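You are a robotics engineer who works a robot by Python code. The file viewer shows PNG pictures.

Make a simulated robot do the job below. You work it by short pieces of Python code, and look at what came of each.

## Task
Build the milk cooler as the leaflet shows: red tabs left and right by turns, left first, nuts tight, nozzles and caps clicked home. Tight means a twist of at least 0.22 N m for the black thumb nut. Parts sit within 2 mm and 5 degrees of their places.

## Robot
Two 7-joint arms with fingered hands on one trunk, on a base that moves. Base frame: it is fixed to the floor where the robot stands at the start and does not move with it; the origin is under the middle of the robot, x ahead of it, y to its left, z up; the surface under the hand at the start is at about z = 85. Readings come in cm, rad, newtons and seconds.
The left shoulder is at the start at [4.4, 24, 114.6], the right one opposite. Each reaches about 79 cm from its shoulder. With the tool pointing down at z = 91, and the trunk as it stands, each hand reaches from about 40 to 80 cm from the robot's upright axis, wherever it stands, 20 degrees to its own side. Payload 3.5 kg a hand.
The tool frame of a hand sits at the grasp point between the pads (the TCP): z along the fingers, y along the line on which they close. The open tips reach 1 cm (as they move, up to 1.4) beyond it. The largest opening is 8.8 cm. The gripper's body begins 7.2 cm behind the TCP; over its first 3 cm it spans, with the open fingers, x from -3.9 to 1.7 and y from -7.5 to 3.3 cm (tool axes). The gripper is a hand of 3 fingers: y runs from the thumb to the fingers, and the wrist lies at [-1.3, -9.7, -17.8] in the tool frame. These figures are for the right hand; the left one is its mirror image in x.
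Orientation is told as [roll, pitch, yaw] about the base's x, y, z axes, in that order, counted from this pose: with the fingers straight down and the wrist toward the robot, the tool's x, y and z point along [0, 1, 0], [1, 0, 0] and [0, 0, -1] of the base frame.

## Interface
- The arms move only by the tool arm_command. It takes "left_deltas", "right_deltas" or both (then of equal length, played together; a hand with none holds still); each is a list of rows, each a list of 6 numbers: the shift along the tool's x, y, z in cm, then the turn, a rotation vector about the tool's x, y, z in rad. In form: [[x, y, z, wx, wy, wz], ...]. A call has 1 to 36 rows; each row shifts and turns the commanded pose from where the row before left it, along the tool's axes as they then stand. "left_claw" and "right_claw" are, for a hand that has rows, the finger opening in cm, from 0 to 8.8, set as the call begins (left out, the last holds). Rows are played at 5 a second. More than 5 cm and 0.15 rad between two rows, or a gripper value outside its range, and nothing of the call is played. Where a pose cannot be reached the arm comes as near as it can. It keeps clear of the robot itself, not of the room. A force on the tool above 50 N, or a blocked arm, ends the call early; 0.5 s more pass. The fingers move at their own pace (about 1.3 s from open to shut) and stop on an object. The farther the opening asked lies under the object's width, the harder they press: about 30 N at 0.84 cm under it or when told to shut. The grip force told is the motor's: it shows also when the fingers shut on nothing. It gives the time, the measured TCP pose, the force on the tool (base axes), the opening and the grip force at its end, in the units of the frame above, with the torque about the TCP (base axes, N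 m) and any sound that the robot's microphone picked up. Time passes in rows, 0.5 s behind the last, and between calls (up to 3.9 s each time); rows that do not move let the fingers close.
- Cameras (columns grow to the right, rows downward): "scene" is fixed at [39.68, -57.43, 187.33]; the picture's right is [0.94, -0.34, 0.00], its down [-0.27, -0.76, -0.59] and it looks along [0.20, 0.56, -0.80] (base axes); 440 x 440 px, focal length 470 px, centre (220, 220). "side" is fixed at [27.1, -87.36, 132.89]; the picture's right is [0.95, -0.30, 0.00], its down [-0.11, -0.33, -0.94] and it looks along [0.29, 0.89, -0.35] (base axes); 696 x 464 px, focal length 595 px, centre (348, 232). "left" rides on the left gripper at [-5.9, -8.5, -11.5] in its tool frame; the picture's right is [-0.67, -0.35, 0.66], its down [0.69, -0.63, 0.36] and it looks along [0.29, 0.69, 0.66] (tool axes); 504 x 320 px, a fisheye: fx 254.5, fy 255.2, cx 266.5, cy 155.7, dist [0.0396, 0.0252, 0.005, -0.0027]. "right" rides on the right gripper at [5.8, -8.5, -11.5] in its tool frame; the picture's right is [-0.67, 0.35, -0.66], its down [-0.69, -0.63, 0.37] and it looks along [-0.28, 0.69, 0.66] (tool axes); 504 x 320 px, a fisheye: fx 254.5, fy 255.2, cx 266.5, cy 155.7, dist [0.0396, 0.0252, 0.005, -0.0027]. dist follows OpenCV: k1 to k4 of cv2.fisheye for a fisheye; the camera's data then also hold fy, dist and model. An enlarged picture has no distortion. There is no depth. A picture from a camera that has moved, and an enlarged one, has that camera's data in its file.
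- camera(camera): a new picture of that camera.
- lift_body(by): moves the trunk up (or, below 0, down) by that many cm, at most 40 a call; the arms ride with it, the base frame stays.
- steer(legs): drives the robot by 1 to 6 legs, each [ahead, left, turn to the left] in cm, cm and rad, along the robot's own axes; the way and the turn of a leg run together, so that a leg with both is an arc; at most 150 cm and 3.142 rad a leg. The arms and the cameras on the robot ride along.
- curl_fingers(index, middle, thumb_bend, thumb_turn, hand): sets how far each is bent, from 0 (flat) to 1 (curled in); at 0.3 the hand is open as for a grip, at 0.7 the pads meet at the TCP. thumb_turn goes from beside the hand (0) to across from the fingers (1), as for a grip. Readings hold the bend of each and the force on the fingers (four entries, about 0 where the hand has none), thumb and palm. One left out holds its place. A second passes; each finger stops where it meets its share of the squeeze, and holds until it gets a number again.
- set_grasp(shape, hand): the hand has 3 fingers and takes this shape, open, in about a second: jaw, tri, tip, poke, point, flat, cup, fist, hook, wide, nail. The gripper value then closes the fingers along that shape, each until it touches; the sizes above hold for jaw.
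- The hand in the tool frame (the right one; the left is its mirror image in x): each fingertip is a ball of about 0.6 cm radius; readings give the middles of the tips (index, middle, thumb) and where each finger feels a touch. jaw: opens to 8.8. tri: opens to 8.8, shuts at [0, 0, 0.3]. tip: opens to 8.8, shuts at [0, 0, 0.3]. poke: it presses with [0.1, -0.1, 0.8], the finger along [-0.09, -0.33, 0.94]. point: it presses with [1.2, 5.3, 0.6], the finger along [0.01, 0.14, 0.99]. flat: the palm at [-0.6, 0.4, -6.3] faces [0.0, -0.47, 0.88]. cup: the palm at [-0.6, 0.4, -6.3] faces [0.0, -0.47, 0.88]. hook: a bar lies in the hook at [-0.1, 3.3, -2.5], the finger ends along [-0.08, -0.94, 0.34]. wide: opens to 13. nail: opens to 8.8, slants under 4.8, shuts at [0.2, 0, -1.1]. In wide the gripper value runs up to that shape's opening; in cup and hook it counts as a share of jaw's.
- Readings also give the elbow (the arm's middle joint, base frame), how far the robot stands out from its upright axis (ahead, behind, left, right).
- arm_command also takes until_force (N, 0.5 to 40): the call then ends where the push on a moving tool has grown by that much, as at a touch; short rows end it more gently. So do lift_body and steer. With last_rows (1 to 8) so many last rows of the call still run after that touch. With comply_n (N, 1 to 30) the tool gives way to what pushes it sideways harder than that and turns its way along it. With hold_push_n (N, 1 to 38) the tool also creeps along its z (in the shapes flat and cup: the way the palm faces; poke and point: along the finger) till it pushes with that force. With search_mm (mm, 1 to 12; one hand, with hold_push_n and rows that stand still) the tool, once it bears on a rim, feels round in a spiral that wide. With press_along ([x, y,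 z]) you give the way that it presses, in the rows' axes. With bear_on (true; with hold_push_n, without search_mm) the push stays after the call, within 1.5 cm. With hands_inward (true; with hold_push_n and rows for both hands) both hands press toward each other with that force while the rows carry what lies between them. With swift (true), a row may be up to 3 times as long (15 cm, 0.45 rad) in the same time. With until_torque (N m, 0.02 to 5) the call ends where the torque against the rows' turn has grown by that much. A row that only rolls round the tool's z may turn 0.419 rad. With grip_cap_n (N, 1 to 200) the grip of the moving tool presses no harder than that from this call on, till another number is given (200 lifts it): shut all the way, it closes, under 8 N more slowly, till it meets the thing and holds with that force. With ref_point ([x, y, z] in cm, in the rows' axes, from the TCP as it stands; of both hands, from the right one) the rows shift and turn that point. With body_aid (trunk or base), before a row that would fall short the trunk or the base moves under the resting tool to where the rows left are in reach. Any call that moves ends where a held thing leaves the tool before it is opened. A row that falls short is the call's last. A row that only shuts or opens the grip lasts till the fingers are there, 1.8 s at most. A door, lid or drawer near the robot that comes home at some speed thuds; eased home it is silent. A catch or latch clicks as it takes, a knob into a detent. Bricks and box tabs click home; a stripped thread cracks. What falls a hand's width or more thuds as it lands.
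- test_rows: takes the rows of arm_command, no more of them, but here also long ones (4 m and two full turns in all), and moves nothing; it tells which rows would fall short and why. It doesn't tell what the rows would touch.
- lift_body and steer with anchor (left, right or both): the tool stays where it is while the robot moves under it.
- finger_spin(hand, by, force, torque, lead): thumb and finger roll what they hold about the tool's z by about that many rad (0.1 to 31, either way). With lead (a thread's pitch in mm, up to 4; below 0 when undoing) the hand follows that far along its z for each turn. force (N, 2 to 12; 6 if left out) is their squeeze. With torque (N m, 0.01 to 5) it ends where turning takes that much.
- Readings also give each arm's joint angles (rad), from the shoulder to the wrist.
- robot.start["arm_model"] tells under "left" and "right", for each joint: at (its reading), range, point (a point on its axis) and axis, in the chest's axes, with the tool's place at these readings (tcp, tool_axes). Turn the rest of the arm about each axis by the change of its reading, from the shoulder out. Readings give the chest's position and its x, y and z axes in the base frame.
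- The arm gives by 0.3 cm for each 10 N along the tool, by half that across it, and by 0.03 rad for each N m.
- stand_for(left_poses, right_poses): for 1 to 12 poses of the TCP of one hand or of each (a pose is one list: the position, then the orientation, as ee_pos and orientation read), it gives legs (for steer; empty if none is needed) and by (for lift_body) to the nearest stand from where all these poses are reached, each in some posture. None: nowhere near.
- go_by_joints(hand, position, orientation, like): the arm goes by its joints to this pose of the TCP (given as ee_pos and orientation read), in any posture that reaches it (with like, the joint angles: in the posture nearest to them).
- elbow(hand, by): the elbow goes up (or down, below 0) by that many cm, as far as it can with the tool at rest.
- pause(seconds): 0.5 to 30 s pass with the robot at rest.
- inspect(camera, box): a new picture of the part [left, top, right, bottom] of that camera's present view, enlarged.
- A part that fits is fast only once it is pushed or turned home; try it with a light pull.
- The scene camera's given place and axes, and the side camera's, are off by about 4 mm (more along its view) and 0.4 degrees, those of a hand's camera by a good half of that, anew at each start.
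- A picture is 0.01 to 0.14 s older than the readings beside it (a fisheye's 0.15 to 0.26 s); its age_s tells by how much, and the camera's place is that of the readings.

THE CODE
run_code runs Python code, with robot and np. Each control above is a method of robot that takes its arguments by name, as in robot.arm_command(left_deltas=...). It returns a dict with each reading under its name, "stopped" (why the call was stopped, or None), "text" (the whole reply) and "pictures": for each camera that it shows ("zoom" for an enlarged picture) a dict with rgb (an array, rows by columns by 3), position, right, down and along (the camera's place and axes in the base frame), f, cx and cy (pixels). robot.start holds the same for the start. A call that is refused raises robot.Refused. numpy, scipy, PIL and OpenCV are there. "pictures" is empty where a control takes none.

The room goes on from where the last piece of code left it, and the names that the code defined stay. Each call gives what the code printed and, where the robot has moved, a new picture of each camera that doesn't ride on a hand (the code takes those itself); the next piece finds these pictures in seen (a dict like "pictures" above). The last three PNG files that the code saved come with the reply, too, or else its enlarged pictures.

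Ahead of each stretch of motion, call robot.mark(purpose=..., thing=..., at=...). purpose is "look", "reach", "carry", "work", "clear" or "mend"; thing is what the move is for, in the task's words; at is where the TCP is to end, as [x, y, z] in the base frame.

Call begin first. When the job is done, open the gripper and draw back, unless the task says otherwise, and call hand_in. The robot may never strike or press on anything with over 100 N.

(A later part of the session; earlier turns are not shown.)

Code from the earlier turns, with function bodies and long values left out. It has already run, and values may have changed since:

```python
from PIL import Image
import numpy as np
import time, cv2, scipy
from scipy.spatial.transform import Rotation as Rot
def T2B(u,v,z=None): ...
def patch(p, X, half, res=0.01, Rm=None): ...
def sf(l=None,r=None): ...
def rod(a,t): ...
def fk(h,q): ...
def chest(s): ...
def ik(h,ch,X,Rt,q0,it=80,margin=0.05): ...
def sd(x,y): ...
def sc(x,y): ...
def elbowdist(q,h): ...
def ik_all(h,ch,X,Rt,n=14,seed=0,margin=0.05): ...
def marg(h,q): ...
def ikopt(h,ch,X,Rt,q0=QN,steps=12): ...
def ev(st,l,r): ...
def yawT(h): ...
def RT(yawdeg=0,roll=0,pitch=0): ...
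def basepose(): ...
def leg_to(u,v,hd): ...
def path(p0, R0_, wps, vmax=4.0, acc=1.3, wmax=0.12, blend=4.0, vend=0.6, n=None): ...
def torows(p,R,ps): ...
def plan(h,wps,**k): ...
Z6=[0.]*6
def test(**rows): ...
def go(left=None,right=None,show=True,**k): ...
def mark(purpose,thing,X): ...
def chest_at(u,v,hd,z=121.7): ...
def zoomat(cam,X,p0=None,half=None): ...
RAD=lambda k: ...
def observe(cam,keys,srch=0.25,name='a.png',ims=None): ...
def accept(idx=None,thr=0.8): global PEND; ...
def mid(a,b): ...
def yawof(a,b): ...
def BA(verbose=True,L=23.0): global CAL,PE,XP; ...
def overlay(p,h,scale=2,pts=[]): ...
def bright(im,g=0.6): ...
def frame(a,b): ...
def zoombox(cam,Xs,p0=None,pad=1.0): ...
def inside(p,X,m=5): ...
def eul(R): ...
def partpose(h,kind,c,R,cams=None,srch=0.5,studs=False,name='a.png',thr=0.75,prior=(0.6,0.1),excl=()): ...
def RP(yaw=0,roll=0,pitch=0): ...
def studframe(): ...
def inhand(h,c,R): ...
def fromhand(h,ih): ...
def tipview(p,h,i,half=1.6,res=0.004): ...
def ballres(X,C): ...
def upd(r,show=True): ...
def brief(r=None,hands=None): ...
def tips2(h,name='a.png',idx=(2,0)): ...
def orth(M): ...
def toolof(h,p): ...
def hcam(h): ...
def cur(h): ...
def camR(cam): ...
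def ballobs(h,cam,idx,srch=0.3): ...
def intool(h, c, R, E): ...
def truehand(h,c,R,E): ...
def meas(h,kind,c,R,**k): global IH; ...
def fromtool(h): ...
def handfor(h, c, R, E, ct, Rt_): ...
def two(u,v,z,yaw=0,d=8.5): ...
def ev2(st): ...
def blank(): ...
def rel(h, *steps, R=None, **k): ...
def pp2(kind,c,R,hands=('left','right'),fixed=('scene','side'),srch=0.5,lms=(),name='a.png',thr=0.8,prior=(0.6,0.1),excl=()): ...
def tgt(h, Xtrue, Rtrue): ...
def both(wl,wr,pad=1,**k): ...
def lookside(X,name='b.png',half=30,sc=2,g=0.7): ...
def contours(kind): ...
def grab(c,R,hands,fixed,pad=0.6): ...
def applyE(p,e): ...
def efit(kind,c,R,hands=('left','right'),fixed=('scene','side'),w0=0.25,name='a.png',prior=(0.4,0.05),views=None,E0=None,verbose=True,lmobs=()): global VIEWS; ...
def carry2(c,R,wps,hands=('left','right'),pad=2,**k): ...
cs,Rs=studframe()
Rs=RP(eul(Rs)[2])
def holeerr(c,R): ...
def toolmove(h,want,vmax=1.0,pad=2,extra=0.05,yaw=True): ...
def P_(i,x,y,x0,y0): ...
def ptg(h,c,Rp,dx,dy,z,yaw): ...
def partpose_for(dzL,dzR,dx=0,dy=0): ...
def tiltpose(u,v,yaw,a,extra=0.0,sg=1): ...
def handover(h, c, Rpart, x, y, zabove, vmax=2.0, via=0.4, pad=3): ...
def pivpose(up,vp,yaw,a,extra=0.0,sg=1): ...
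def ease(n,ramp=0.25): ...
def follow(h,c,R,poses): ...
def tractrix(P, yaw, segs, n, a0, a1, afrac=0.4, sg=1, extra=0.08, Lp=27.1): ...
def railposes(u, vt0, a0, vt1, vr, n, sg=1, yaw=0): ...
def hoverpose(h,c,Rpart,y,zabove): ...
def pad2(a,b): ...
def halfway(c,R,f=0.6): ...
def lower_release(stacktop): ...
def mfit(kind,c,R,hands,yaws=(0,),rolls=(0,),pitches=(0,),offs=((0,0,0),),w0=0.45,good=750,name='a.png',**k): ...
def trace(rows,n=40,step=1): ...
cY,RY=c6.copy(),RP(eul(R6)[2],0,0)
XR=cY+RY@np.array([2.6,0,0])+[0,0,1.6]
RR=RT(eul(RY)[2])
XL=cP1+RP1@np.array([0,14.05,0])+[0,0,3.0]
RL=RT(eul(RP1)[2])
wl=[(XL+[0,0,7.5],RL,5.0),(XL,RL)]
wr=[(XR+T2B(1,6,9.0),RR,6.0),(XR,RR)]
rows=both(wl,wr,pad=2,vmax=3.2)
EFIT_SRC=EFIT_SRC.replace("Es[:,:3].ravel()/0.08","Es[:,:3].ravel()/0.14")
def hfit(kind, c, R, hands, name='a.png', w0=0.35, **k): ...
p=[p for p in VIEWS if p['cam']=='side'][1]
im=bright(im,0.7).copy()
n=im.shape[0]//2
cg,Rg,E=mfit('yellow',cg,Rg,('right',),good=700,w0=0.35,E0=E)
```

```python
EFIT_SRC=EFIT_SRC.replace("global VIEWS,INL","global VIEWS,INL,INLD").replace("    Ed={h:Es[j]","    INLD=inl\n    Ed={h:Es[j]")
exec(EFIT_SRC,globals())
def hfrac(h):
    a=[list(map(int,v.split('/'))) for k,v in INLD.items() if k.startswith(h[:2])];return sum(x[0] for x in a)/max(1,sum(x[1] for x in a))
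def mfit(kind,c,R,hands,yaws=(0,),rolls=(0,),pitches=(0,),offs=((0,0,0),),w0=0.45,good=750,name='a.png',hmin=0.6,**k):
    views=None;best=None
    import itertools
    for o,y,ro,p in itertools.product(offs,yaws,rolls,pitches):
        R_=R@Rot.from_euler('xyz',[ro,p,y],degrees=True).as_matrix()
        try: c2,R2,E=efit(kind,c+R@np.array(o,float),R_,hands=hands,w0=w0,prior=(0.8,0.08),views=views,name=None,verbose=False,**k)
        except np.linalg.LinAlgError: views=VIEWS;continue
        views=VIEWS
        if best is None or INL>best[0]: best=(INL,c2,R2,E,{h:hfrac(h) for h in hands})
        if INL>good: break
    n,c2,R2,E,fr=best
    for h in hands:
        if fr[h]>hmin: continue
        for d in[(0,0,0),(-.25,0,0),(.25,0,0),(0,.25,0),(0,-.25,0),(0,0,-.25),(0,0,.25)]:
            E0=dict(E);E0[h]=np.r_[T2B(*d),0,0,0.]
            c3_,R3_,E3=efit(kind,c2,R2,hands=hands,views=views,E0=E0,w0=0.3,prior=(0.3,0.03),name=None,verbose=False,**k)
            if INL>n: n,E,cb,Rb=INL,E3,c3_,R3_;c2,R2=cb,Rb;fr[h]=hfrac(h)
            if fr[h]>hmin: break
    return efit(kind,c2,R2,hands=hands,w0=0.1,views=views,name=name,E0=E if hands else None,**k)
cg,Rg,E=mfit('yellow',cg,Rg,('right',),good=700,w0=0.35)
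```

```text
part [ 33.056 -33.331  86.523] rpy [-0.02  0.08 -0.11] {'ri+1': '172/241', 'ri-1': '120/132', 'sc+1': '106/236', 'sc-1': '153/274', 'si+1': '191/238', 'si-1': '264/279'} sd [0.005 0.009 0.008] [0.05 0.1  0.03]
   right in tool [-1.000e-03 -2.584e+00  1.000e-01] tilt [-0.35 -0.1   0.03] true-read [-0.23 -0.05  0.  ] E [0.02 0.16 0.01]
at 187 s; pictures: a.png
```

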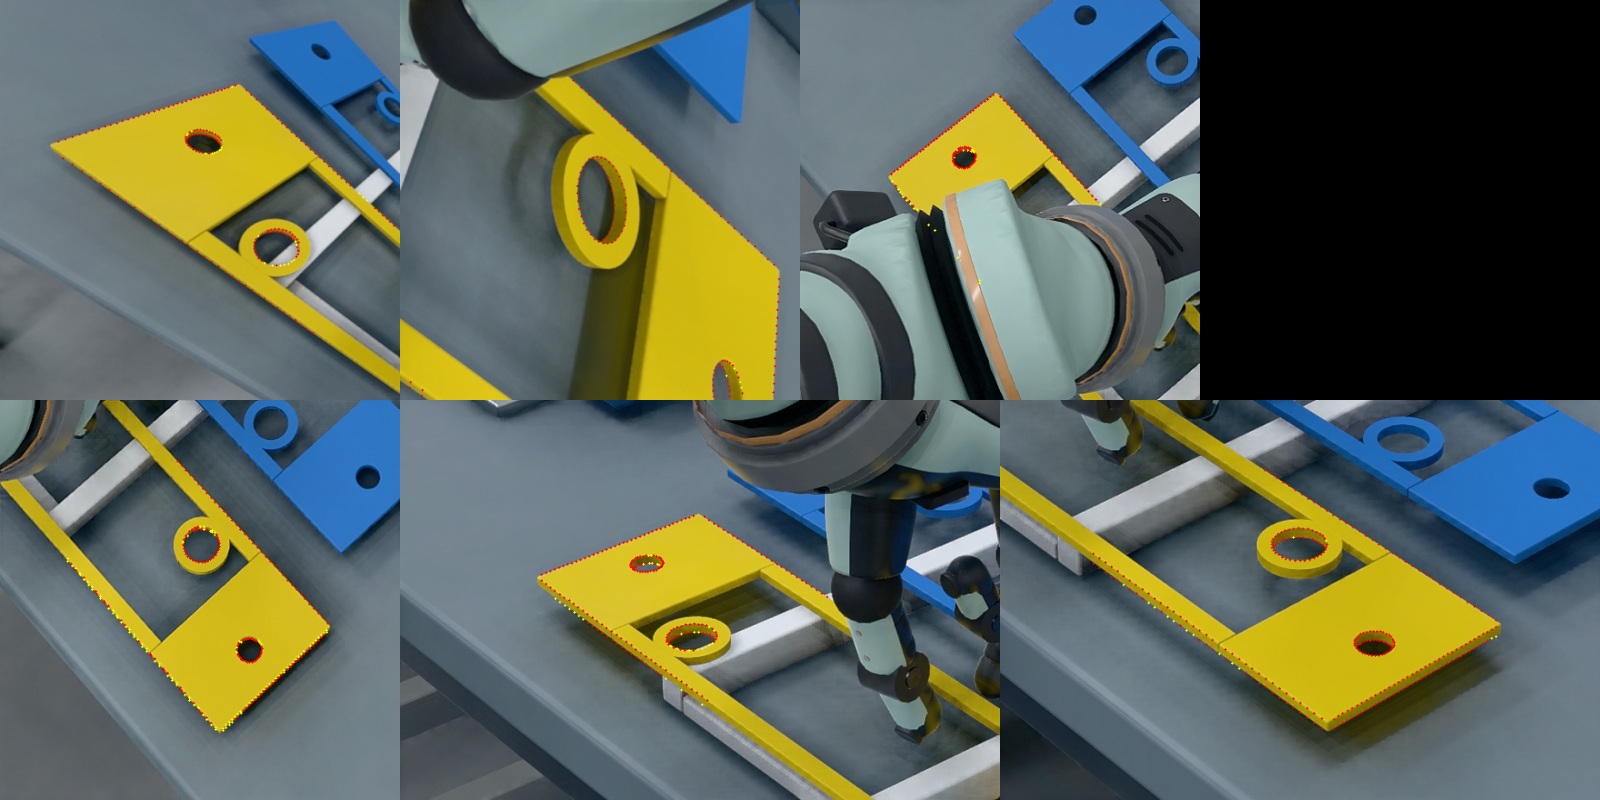

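```python
r=go(right=[Z6]*2,right_claw=0,grip_cap_n=7)
cg,Rg,E=mfit('yellow',cg,Rg,('right',),good=700,w0=0.35,yaws=(0,2,-2),pitches=(0,5,-5))
```

```text
t 188.4 stopped None {'right_touch': [[0.12, 0.46, 0.26], None, [-0.02, -0.18, 0.2]]}
  right [ 35.89 -33.28  86.56] rp [0.004, 0.003] yaw -0.24 F [-0.5 -0.1 -0.8] meanF [ 0.06 -0.01  0.08] M [-0.02 -0.02 -0.01] gap 0.52 gf 7.0 ff [5.9, 0.0, 0.1, 0.0, 5.9, 0.0] tips [[0.14, 0.75, 0.31], [-0.78, -0.28, -4.48], [0.06, -0.56, 0.18]] q [ 0.58  1.79 -1.33  1.81  0.72 -0.14  1.13]
part [ 33.169 -33.374  86.53 ] rpy [-0.02 -0.15  1.03] {'ri+1': '175/240', 'ri-1': '145/152', 'sc+1': '105/238', 'sc-1': '158/275', 'si+1': '198/238', 'si-1': '264/279'} sd [0.005 0.008 0.008] [0.05 0.1  0.03]
   right in tool [-0.055 -2.492  0.051] tilt [-0.26 -0.44  1.32] true-read [-0.22 -0.05  0.01] E [-0.03  0.13  0.17]
at 188 s; pictures: scene, side, a.png
```

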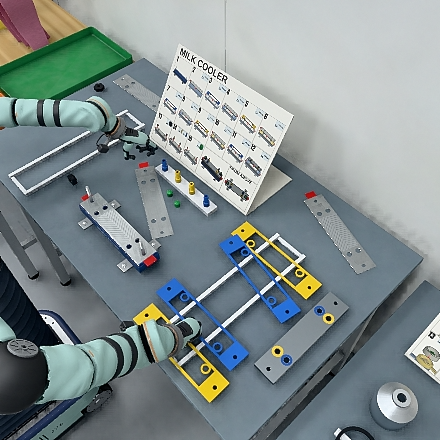

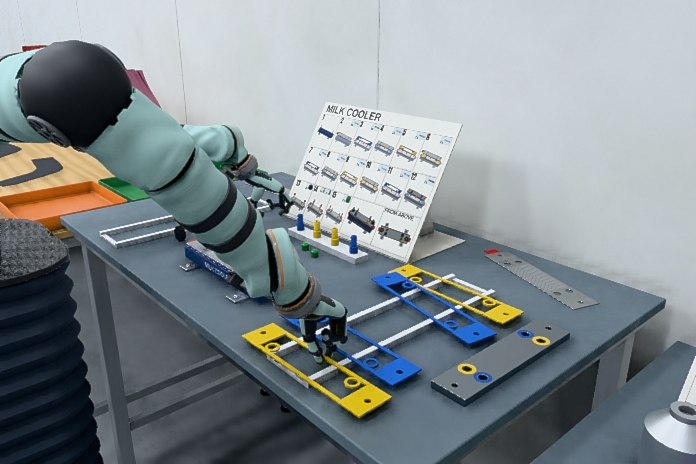

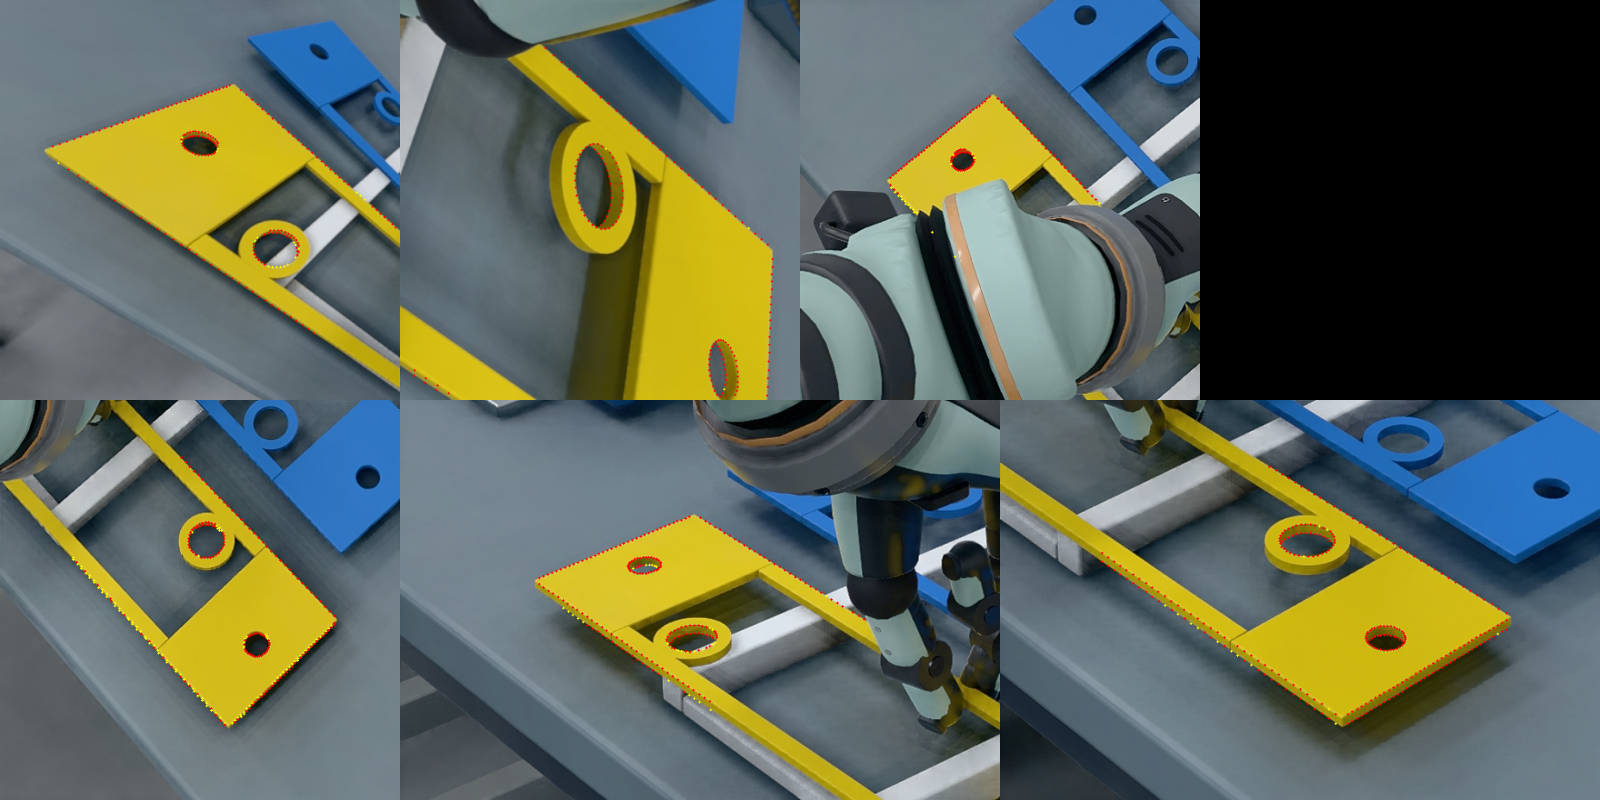

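```python
mark('carry','yellow gasket',cs+T2B(2.6,0,-5))
r=go(right=rel('right',(0,0,2.2),vmax=1.5)+[Z6]*2)
cg,Rg,E=mfit('yellow',cg+[0,0,2.1],Rg,('right',),good=700,w0=0.45,pitches=(0,-6,-12),rolls=(0,2,-2))
```

```text
t 189.5 stopped None {'right_touch': [[0.08, 0.47, 0.37], None, [-0.06, -0.17, 0.21]]}
  right [ 35.8  -33.38  88.76] rp [0.004, 0.003] yaw -0.24 F [ 0.  -0.2  0.3] meanF [ 0.1  -0.32  0.23] M [-0.01 -0.02 -0.02] gap 0.52 gf 7.1 ff [5.9, 0.1, 0.0, 0.0, 5.9, 0.1] tips [[0.14, 0.75, 0.31], [-0.74, -0.27, -4.86], [0.06, -0.56, 0.18]] q [ 0.71  1.85 -1.44  1.85  0.92 -0.15  0.96]
part [ 33.162 -33.388  88.746] rpy [ 0.16 -0.78  1.11] {'ri+1': '163/239', 'ri-1': '130/149', 'sc+1': '101/215', 'sc-1': '159/274', 'si+1': '187/238', 'si-1': '246/279'} sd [0.005 0.008 0.008] [0.05 0.1  0.03]
   right in tool [-0.075 -2.491  0.08 ] tilt [-0.23 -0.93  1.34] true-read [-0.14  0.06  0.06] E [-0.19  0.24  0.12]
at 190 s; pictures: scene, side, a.png
```

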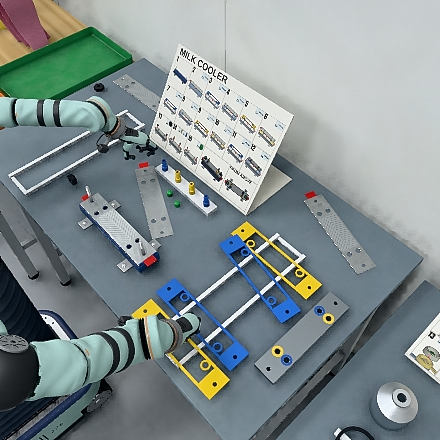

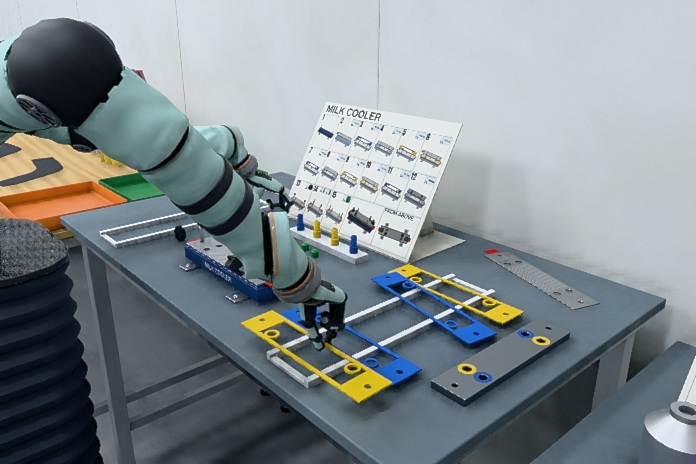

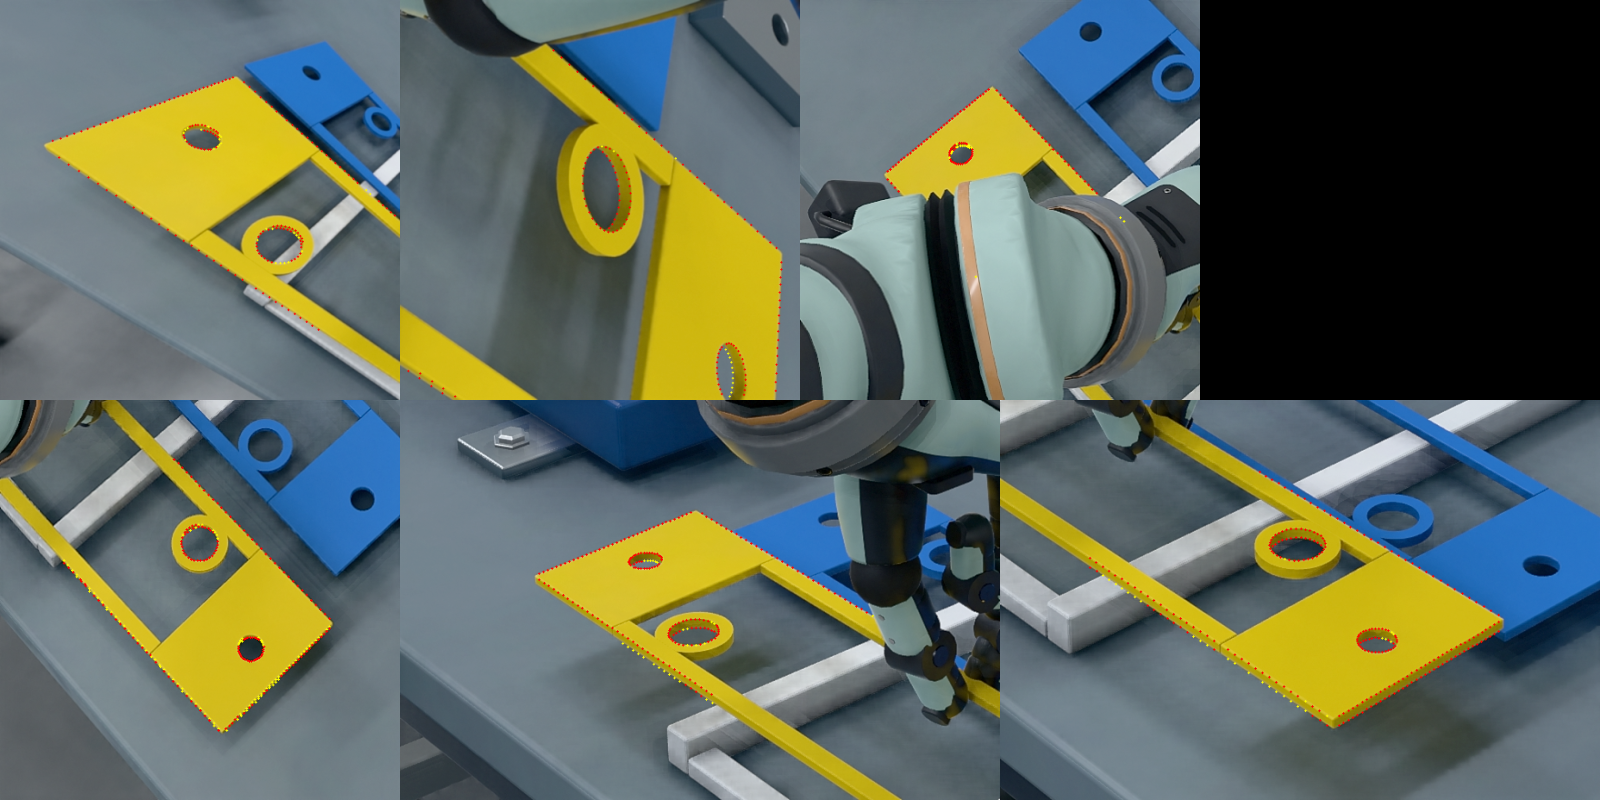

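```python
hov=cs+[0,0,1.0]
rows,(ce,Re)=carry2(cg,Rg,[(T2B(35,-27.5,97.8),Rs,5.0),(cs+T2B(-0.5,-2.0,0)+[0,0,3.0],Rs,2.0),(hov,Rs)],hands=('right',),vmax=2.8,acc=0.7,pad=3)
print(len(rows['right']));test(**rows)
r=go(**rows)
cg,Rg,E=mfit('yellow',ce,Re,('right',),good=700,w0=0.4,pitches=(0,-4),rolls=(0,2,-2),yaws=(0,1.5,-1.5))
holeerr(cg,Rg)
```

```text
22
test: every row is in reach
t 194.0 stopped None {'right_touch': [[0.08, 0.35, 0.26], None, [0.0, -0.2, 0.27]]}
  right [44.64  2.1  95.47] rp [-0.002, 0.014] yaw -1.15 F [ 0.2 -0.4 -0.8] meanF [ 0.25 -0.24 -0.29] M [-0.02  0.02 -0.04] gap 0.53 gf 6.9 ff [5.8, 0.1, 0.0, 0.1, 5.9, 0.1] tips [[0.14, 0.75, 0.31], [-0.74, -0.27, -4.86], [0.06, -0.56, 0.18]] q [ 1.27  1.09 -1.39  2.16  1.16 -1.52  1.99]
part [41.965  2.211 95.436] rpy [ 0.24 -0.52  0.68] {'ri+1': '161/241', 'ri-1': '106/152', 'sc+1': '5/240', 'sc-1': '171/280', 'si+1': '171/229', 'si-1': '186/273'} sd [0.007 0.013 0.007] [0.05 0.1  0.04]
   right in tool [-0.085 -2.484  0.143] tilt [ 0.18 -1.46  1.89] true-read [-0.19  0.14  0.07] E [-0.07  0.27  0.16]
hole - stud {'SL': array([-0.237,  0.116,  0.712]), 'SR': array([0.084, 0.111, 0.615])}
at 194 s; pictures: scene, side, a.png
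```

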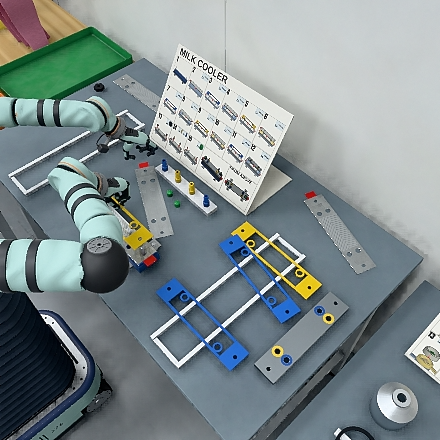

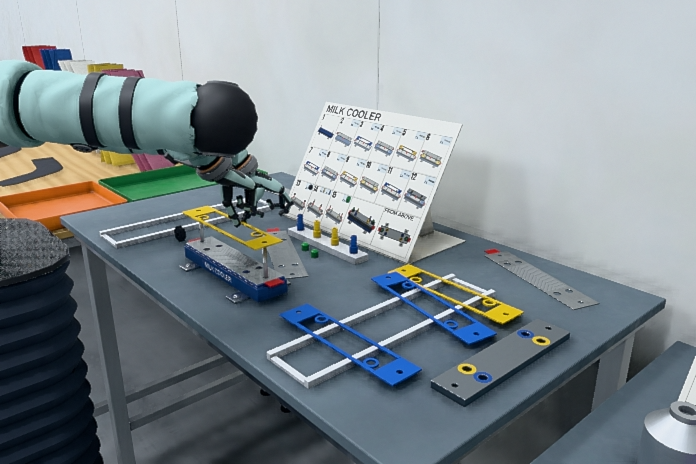

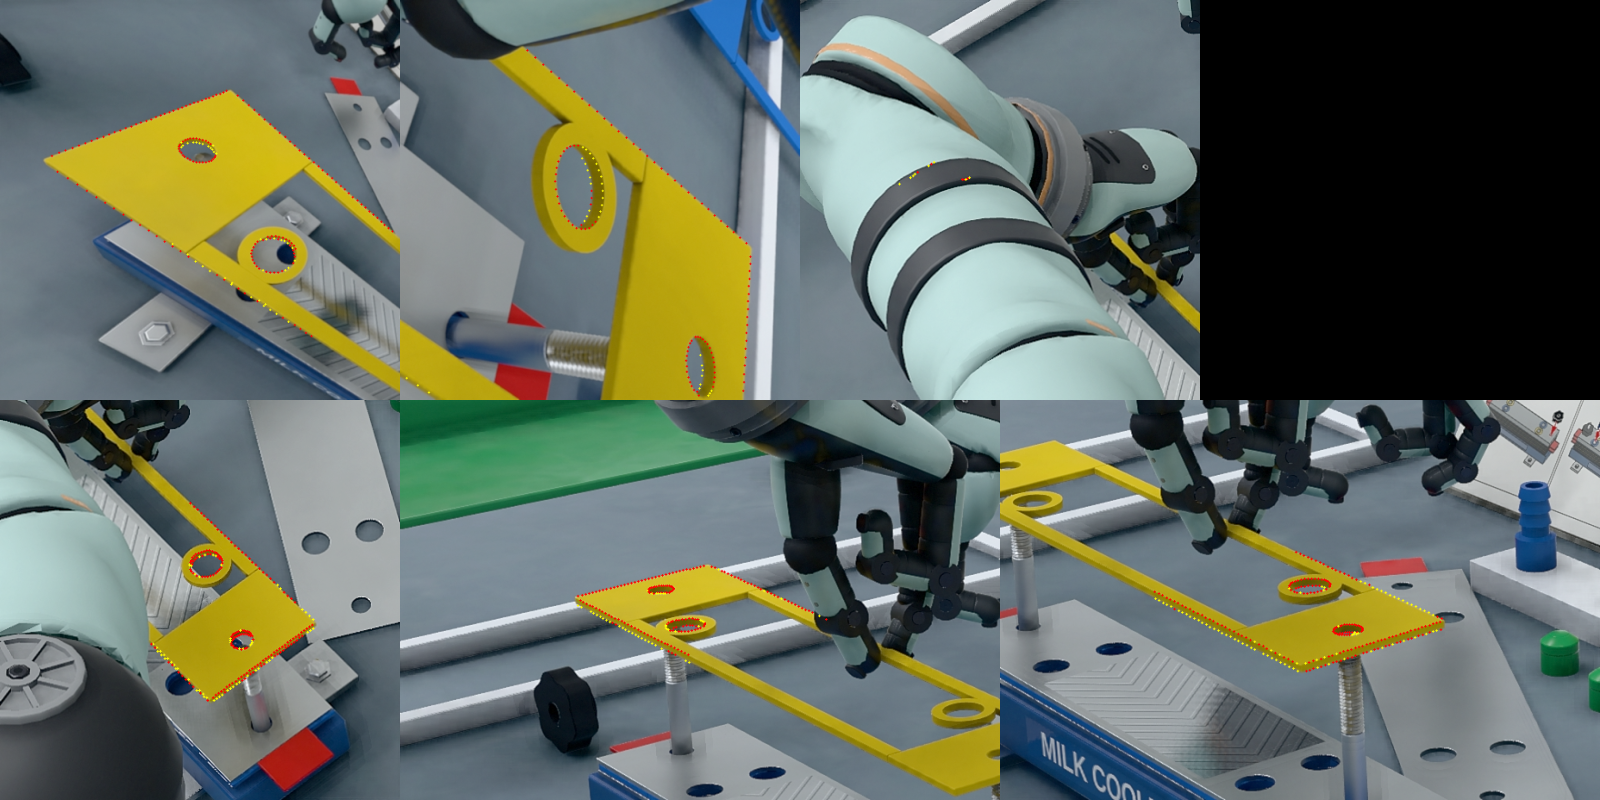

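```python
c1,R1=halfway(cg,Rg,0.9)
rows,(ce,Re)=carry2(cg,Rg,[(c1+[0,0,0.55],R1)],hands=('right',),vmax=0.35,acc=0.4,pad=2)
r=go(**rows,show=False)
cg,Rg,E=mfit('yellow',ce,Re,('right',),good=700,w0=0.35)
o=holeerr(cg,Rg)
if max(np.hypot(*o['SL'][:2]),np.hypot(*o['SR'][:2]))<0.13:
    c1,R1=halfway(cg,Rg,0.5)
    rows,(ce,Re)=carry2(cg,Rg,[(c1-[0,0,0.8],R1)],hands=('right',),vmax=0.4,acc=0.4,pad=2)
    r=go(**rows,until_force=3)
    cg,Rg,E=mfit('yellow',ce,Re,('right',),good=700,w0=0.35,rolls=(0,3,-3))
    holeerr(cg,Rg)
```

```text
part [41.988  2.076 95.342] rpy [-0.1   0.03  0.39] {'ri+1': '162/241', 'ri-1': '104/152', 'sc+1': '1/240', 'sc-1': '158/281', 'si+1': '106/228', 'si-1': '184/273'} sd [0.009 0.014 0.008] [0.05 0.11 0.05]
   right in tool [-0.103 -2.486  0.137] tilt [ 0.03 -1.36  2.13] true-read [-0.27  0.2   0.17] E [-0.05  0.11  0.1 ]
hole - stud {'SL': array([-0.155, -0.019,  0.55 ]), 'SR': array([ 0.048, -0.025,  0.589])}
at 195 s; pictures: scene, side, a.png
```

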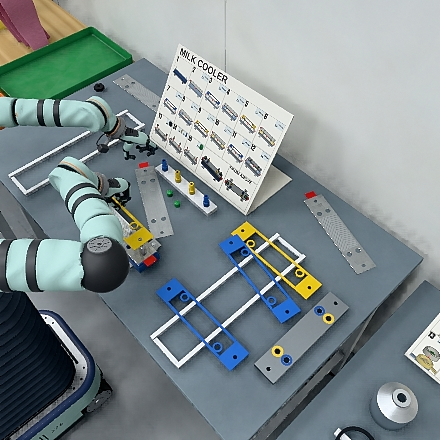

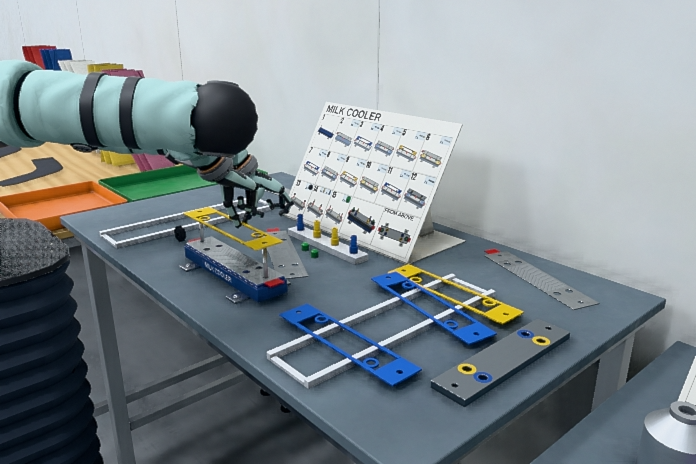

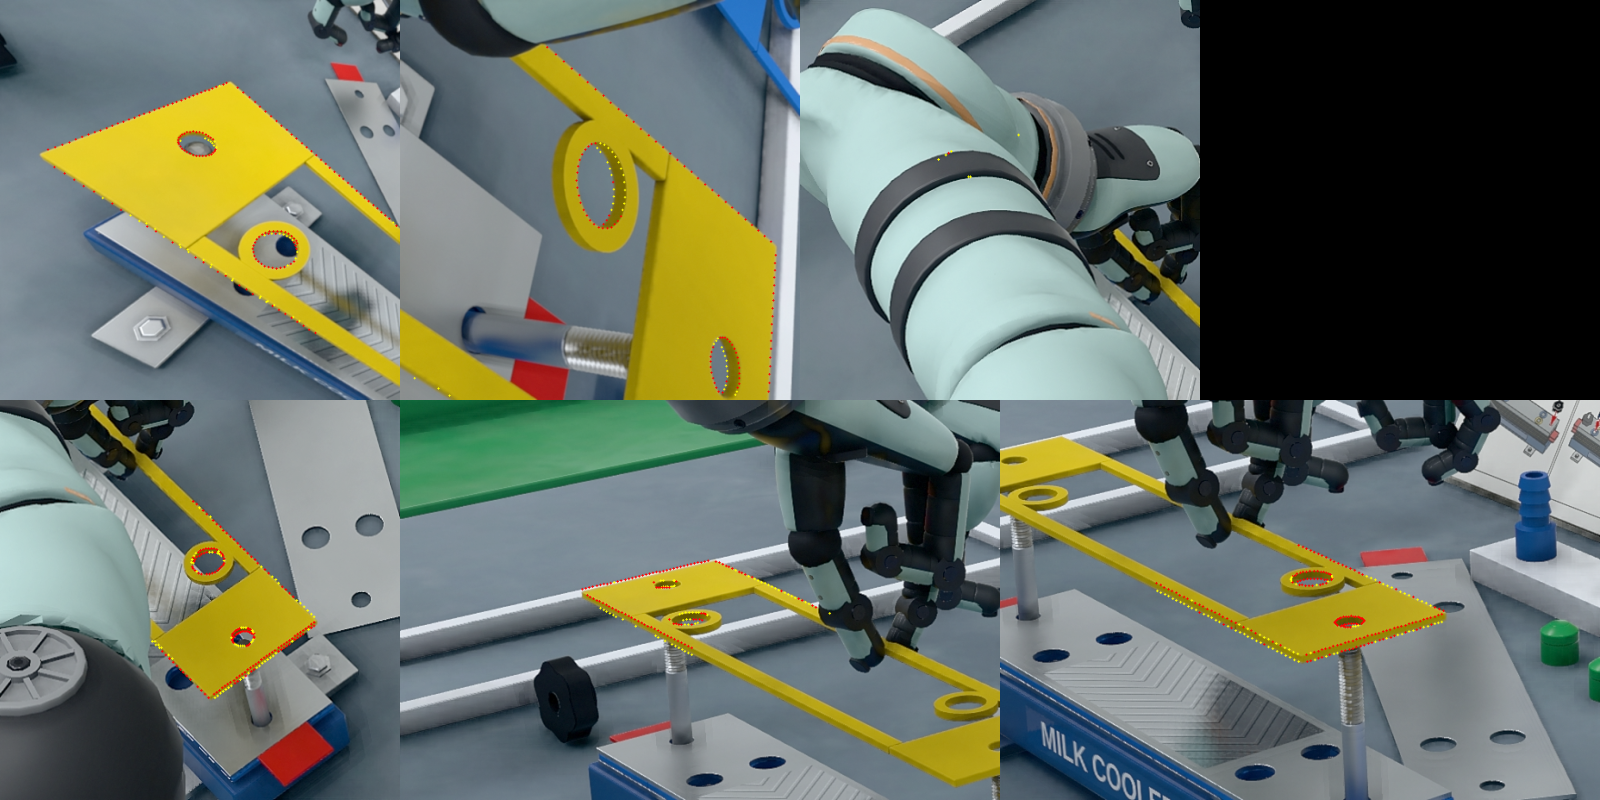

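```python
R1=Rot.from_euler('z',-0.2,degrees=True).as_matrix()@Rs
rows,(ce,Re)=carry2(cg,Rg,[(cs+[0,0,0.5],R1,0.02),(cs-[0,0,0.8],R1)],hands=('right',),vmax=0.4,acc=0.4,pad=2)
print(np.round(rows['right'],3))
r=go(**rows,until_force=3)
cg,Rg,E=mfit('yellow',ce,Re,('right',),good=700,w0=0.35,rolls=(0,3,-3))
holeerr(cg,Rg)
```

```text
[[-0.006  0.061  0.321 -0.     0.002  0.012]
 [ 0.     0.008  0.355  0.     0.     0.   ]
 [ 0.     0.008  0.355  0.     0.     0.   ]
 [ 0.     0.008  0.337  0.     0.     0.   ]
 [ 0.     0.     0.     0.     0.     0.   ]
 [ 0.     0.     0.     0.     0.     0.   ]]
t 196.1 stopped None {'right_touch': [[0.1, 0.37, 0.32], None, [-0.02, -0.21, 0.16]]}
  right [44.65  1.99 93.97] rp [-0.002, 0.025] yaw -2.59 F [ 0.1  0.2 -1.1] meanF [ 0.39  0.12 -0.15] M [ 0.01 -0.02  0.02] gap 0.53 gf 7.5 ff [5.9, 0.1, 0.0, 0.1, 5.9, 0.1] tips [[0.14, 0.75, 0.31], [-0.74, -0.27, -4.86], [0.06, -0.56, 0.18]] q [ 1.24  1.07 -1.4   2.13  1.14 -1.52  2.01]
part [42.113  2.029 93.944] rpy [ 4.88  0.11 -0.47] {'ri+1': '167/238', 'ri-1': '98/155', 'sc+1': '3/240', 'sc-1': '140/280', 'si+1': '162/234', 'si-1': '171/276'} sd [0.007 0.014 0.008] [0.05 0.11 0.04]
   right in tool [-0.101 -2.483  0.14 ] tilt [ 4.98 -1.3   2.05] true-read [-0.05  0.03  0.05] E [-0.03  0.16  0.11]
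hole - stud {'SL': array([ 0.144, -0.108,  0.152]), 'SR': array([-0.   , -0.03 , -1.807])}
at 196 s; pictures: scene, side, a.png
```

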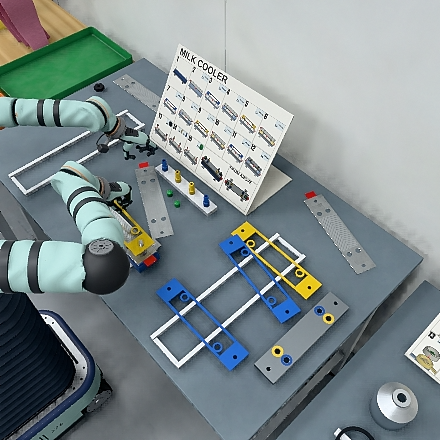

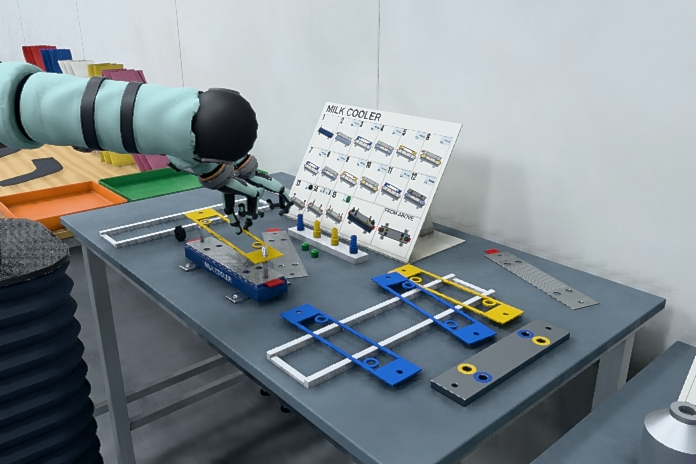

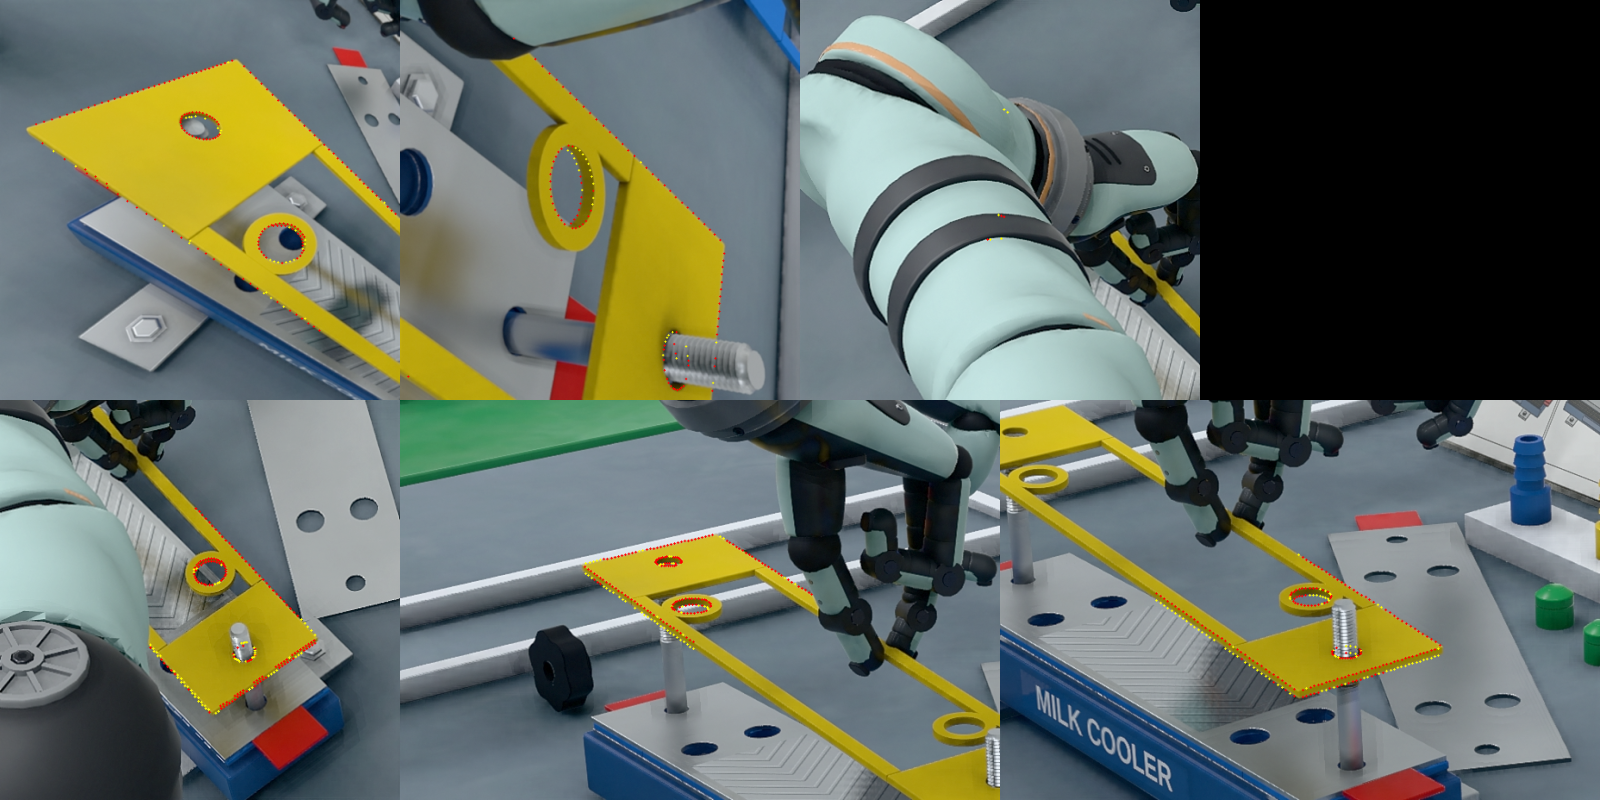

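```python
c0,R0p=partpose_for(0.05,-1.8,0,0.04)
c1,R1=partpose_for(-1.3,-1.8,0,0.02)
rows,(ce,Re)=carry2(cg,Rg,[(c0,R0p,0.02),(c1,R1)],hands=('right',),vmax=0.15,acc=0.4,pad=2)
print(np.round(rows['right'],3))
r=go(**rows,until_force=3)
cg,Rg,E=mfit('yellow',ce,Re,('right',),good=600,w0=0.35,rolls=(0,3,6))
holeerr(cg,Rg)
```

```text
[[ 0.116 -0.073  0.046 -0.002 -0.005 -0.006]
 [ 0.003 -0.     0.134 -0.001 -0.012  0.   ]
 [-0.     0.003  0.135 -0.    -0.012  0.   ]
 [ 0.001  0.003  0.135 -0.    -0.012  0.   ]
 [ 0.003  0.003  0.135 -0.    -0.012  0.   ]
 [ 0.004  0.003  0.135 -0.    -0.012  0.   ]
 [ 0.     0.     0.     0.     0.     0.   ]
 [ 0.     0.     0.     0.     0.     0.   ]]
t 197.9 stopped None {'right_touch': [[0.11, 0.45, 0.31], None, [0.12, -0.26, 0.24]]}
  right [44.68  2.   93.3 ] rp [-0.068, 0.019] yaw -2.42 F [ 1.4  0.  -0.2] meanF [-0.14  0.23 -0.39] M [ 0.02 -0.07  0.01] gap 0.53 gf 7.5 ff [5.8, 0.0, 0.1, 0.1, 5.7, 0.0] tips [[0.14, 0.75, 0.31], [-0.8, -0.18, -5.06], [0.16, -0.63, 0.22]] q [ 1.25  1.03 -1.43  2.12  1.14 -1.6   2.04]
part [42.134  2.516 93.2  ] rpy [0.06 2.43 0.13] {'ri+1': '43/241', 'ri-1': '20/163', 'sc+1': '17/241', 'sc-1': '74/281', 'si+1': '21/228', 'si-1': '51/273'} sd [0.012 0.019 0.016] [0.09 0.21 0.07]
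   right in tool [ 0.358 -2.494  0.362] tilt [3.8  1.3  2.53] true-read [-0.06  0.08  0.24] E [-0.02  0.18  0.17]
hole - stud {'SL': array([ 0.045,  0.421, -1.559]), 'SR': array([ 0.141,  0.415, -1.585])}
at 198 s; pictures: scene, side, a.png
```

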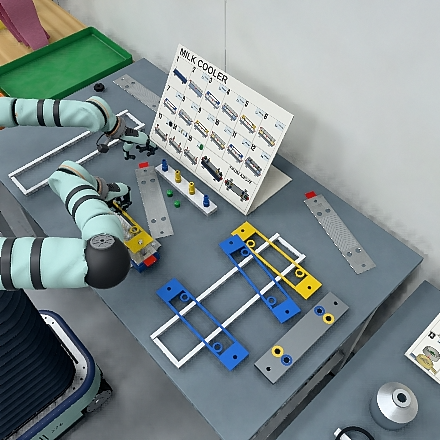

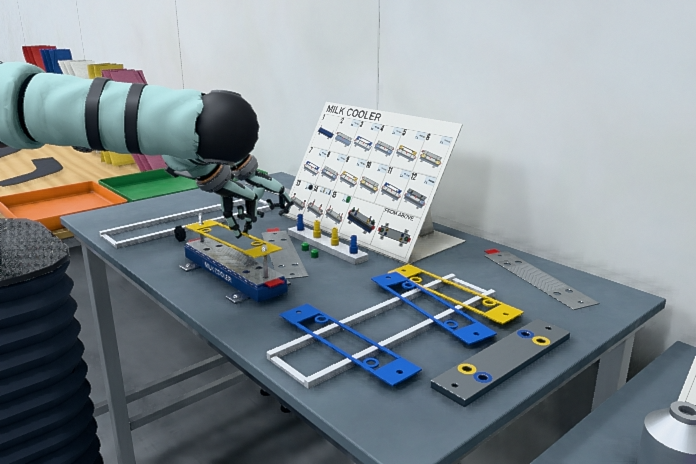

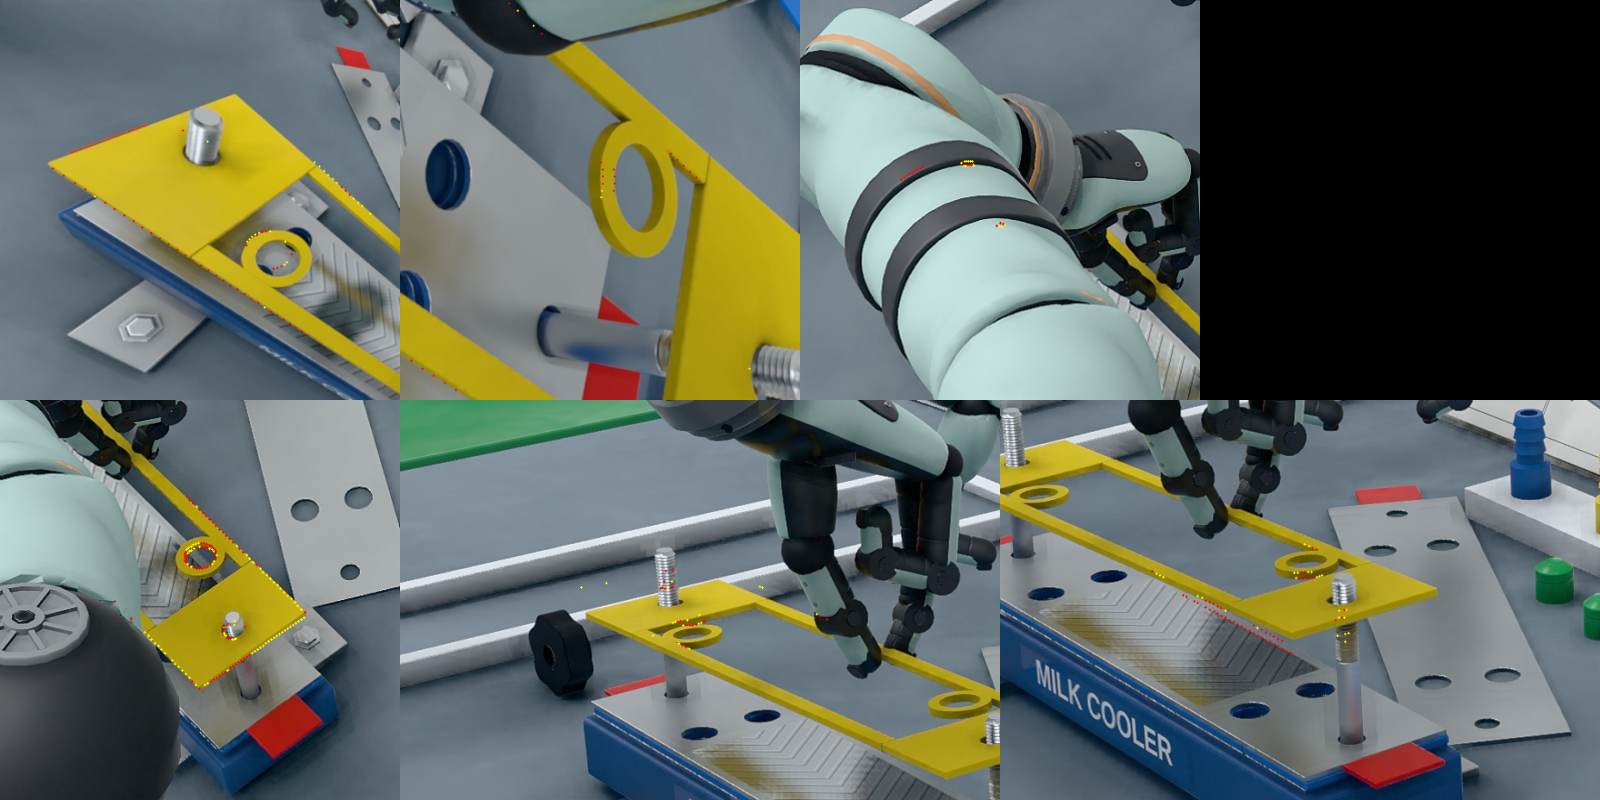

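```python
X,Rh=cur('right')
R1=Rh@Rot.from_rotvec([0,0.062,0]).as_matrix()
rows=plan('right',[(X+T2B(-0.03,0.03,-1.0),R1,0.3),(np.r_[(X+T2B(-0.03,0.03,0))[:2],90.0],R1)],vmax=0.9,acc=0.5)
r=go(right=rows+[Z6],until_force=3)
if not r['stopped']:
    mark('clear','yellow gasket',cur('right')[0]+[0,0,8])
    r=go(right=[Z6]*2,right_claw=1.8)
cg,Rg,E=mfit('yellow',np.r_[cs[:2],89.03],Rs,('right',),good=600,w0=0.35)
holeerr(cg,Rg)
```

```text
t 199.7 stopped None {'right_touch': [[0.07, 0.48, 0.27], None, [0.09, -0.1, 0.21]]}
  right [44.65  2.03 89.83] rp [-0.006, 0.018] yaw -2.42 F [-0.8 -0.5 -0.3] meanF None M [-0.05 -0.06 -0.02] gap 0.54 gf 6.8 ff [5.8, 0.0, 0.0, 0.0, 5.8, 0.1] tips [[0.14, 0.75, 0.31], [-0.8, -0.18, -5.06], [0.16, -0.63, 0.22]] q [ 1.16  1.02 -1.43  2.08  1.   -1.48  2.01]
t 201.4 stopped None {}
  right [44.66  2.04 89.86] rp [-0.006, 0.018] yaw -2.42 F [-0.8  0.5  0.2] meanF [-0.02  0.12  0.07] M [-0.02 -0.01  0.01] gap 1.87 gf 0.0 ff [0.0, 0.0, 0.0, 0.1, 0.1, 0.0] tips [[0.01, 1.54, 0.31], [-0.71, -0.3, -4.22], [0.11, -1.51, 0.29]] q [ 1.16  1.02 -1.43  2.08  1.   -1.48  2.01]
part [42.092  2.119 89.045] rpy [ 0.03  0.03 -0.1 ] {'ri+1': '154/239', 'ri-1': '93/159', 'sc+1': '6/240', 'sc-1': '157/280', 'si+1': '165/232', 'si-1': '206/275'} sd [0.007 0.013 0.009] [0.05 0.1  0.04]
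   right in tool [-0.076 -2.443  0.985] tilt [ 0.32 -1.01  2.17] true-read [-0.1   0.06  0.13] E [-0.12  0.16  0.09]
hole - stud {'SL': array([ 0.048,  0.025, -5.72 ]), 'SR': array([ 0.053,  0.018, -5.734])}
at 201 s; pictures: scene, side, a.png
```

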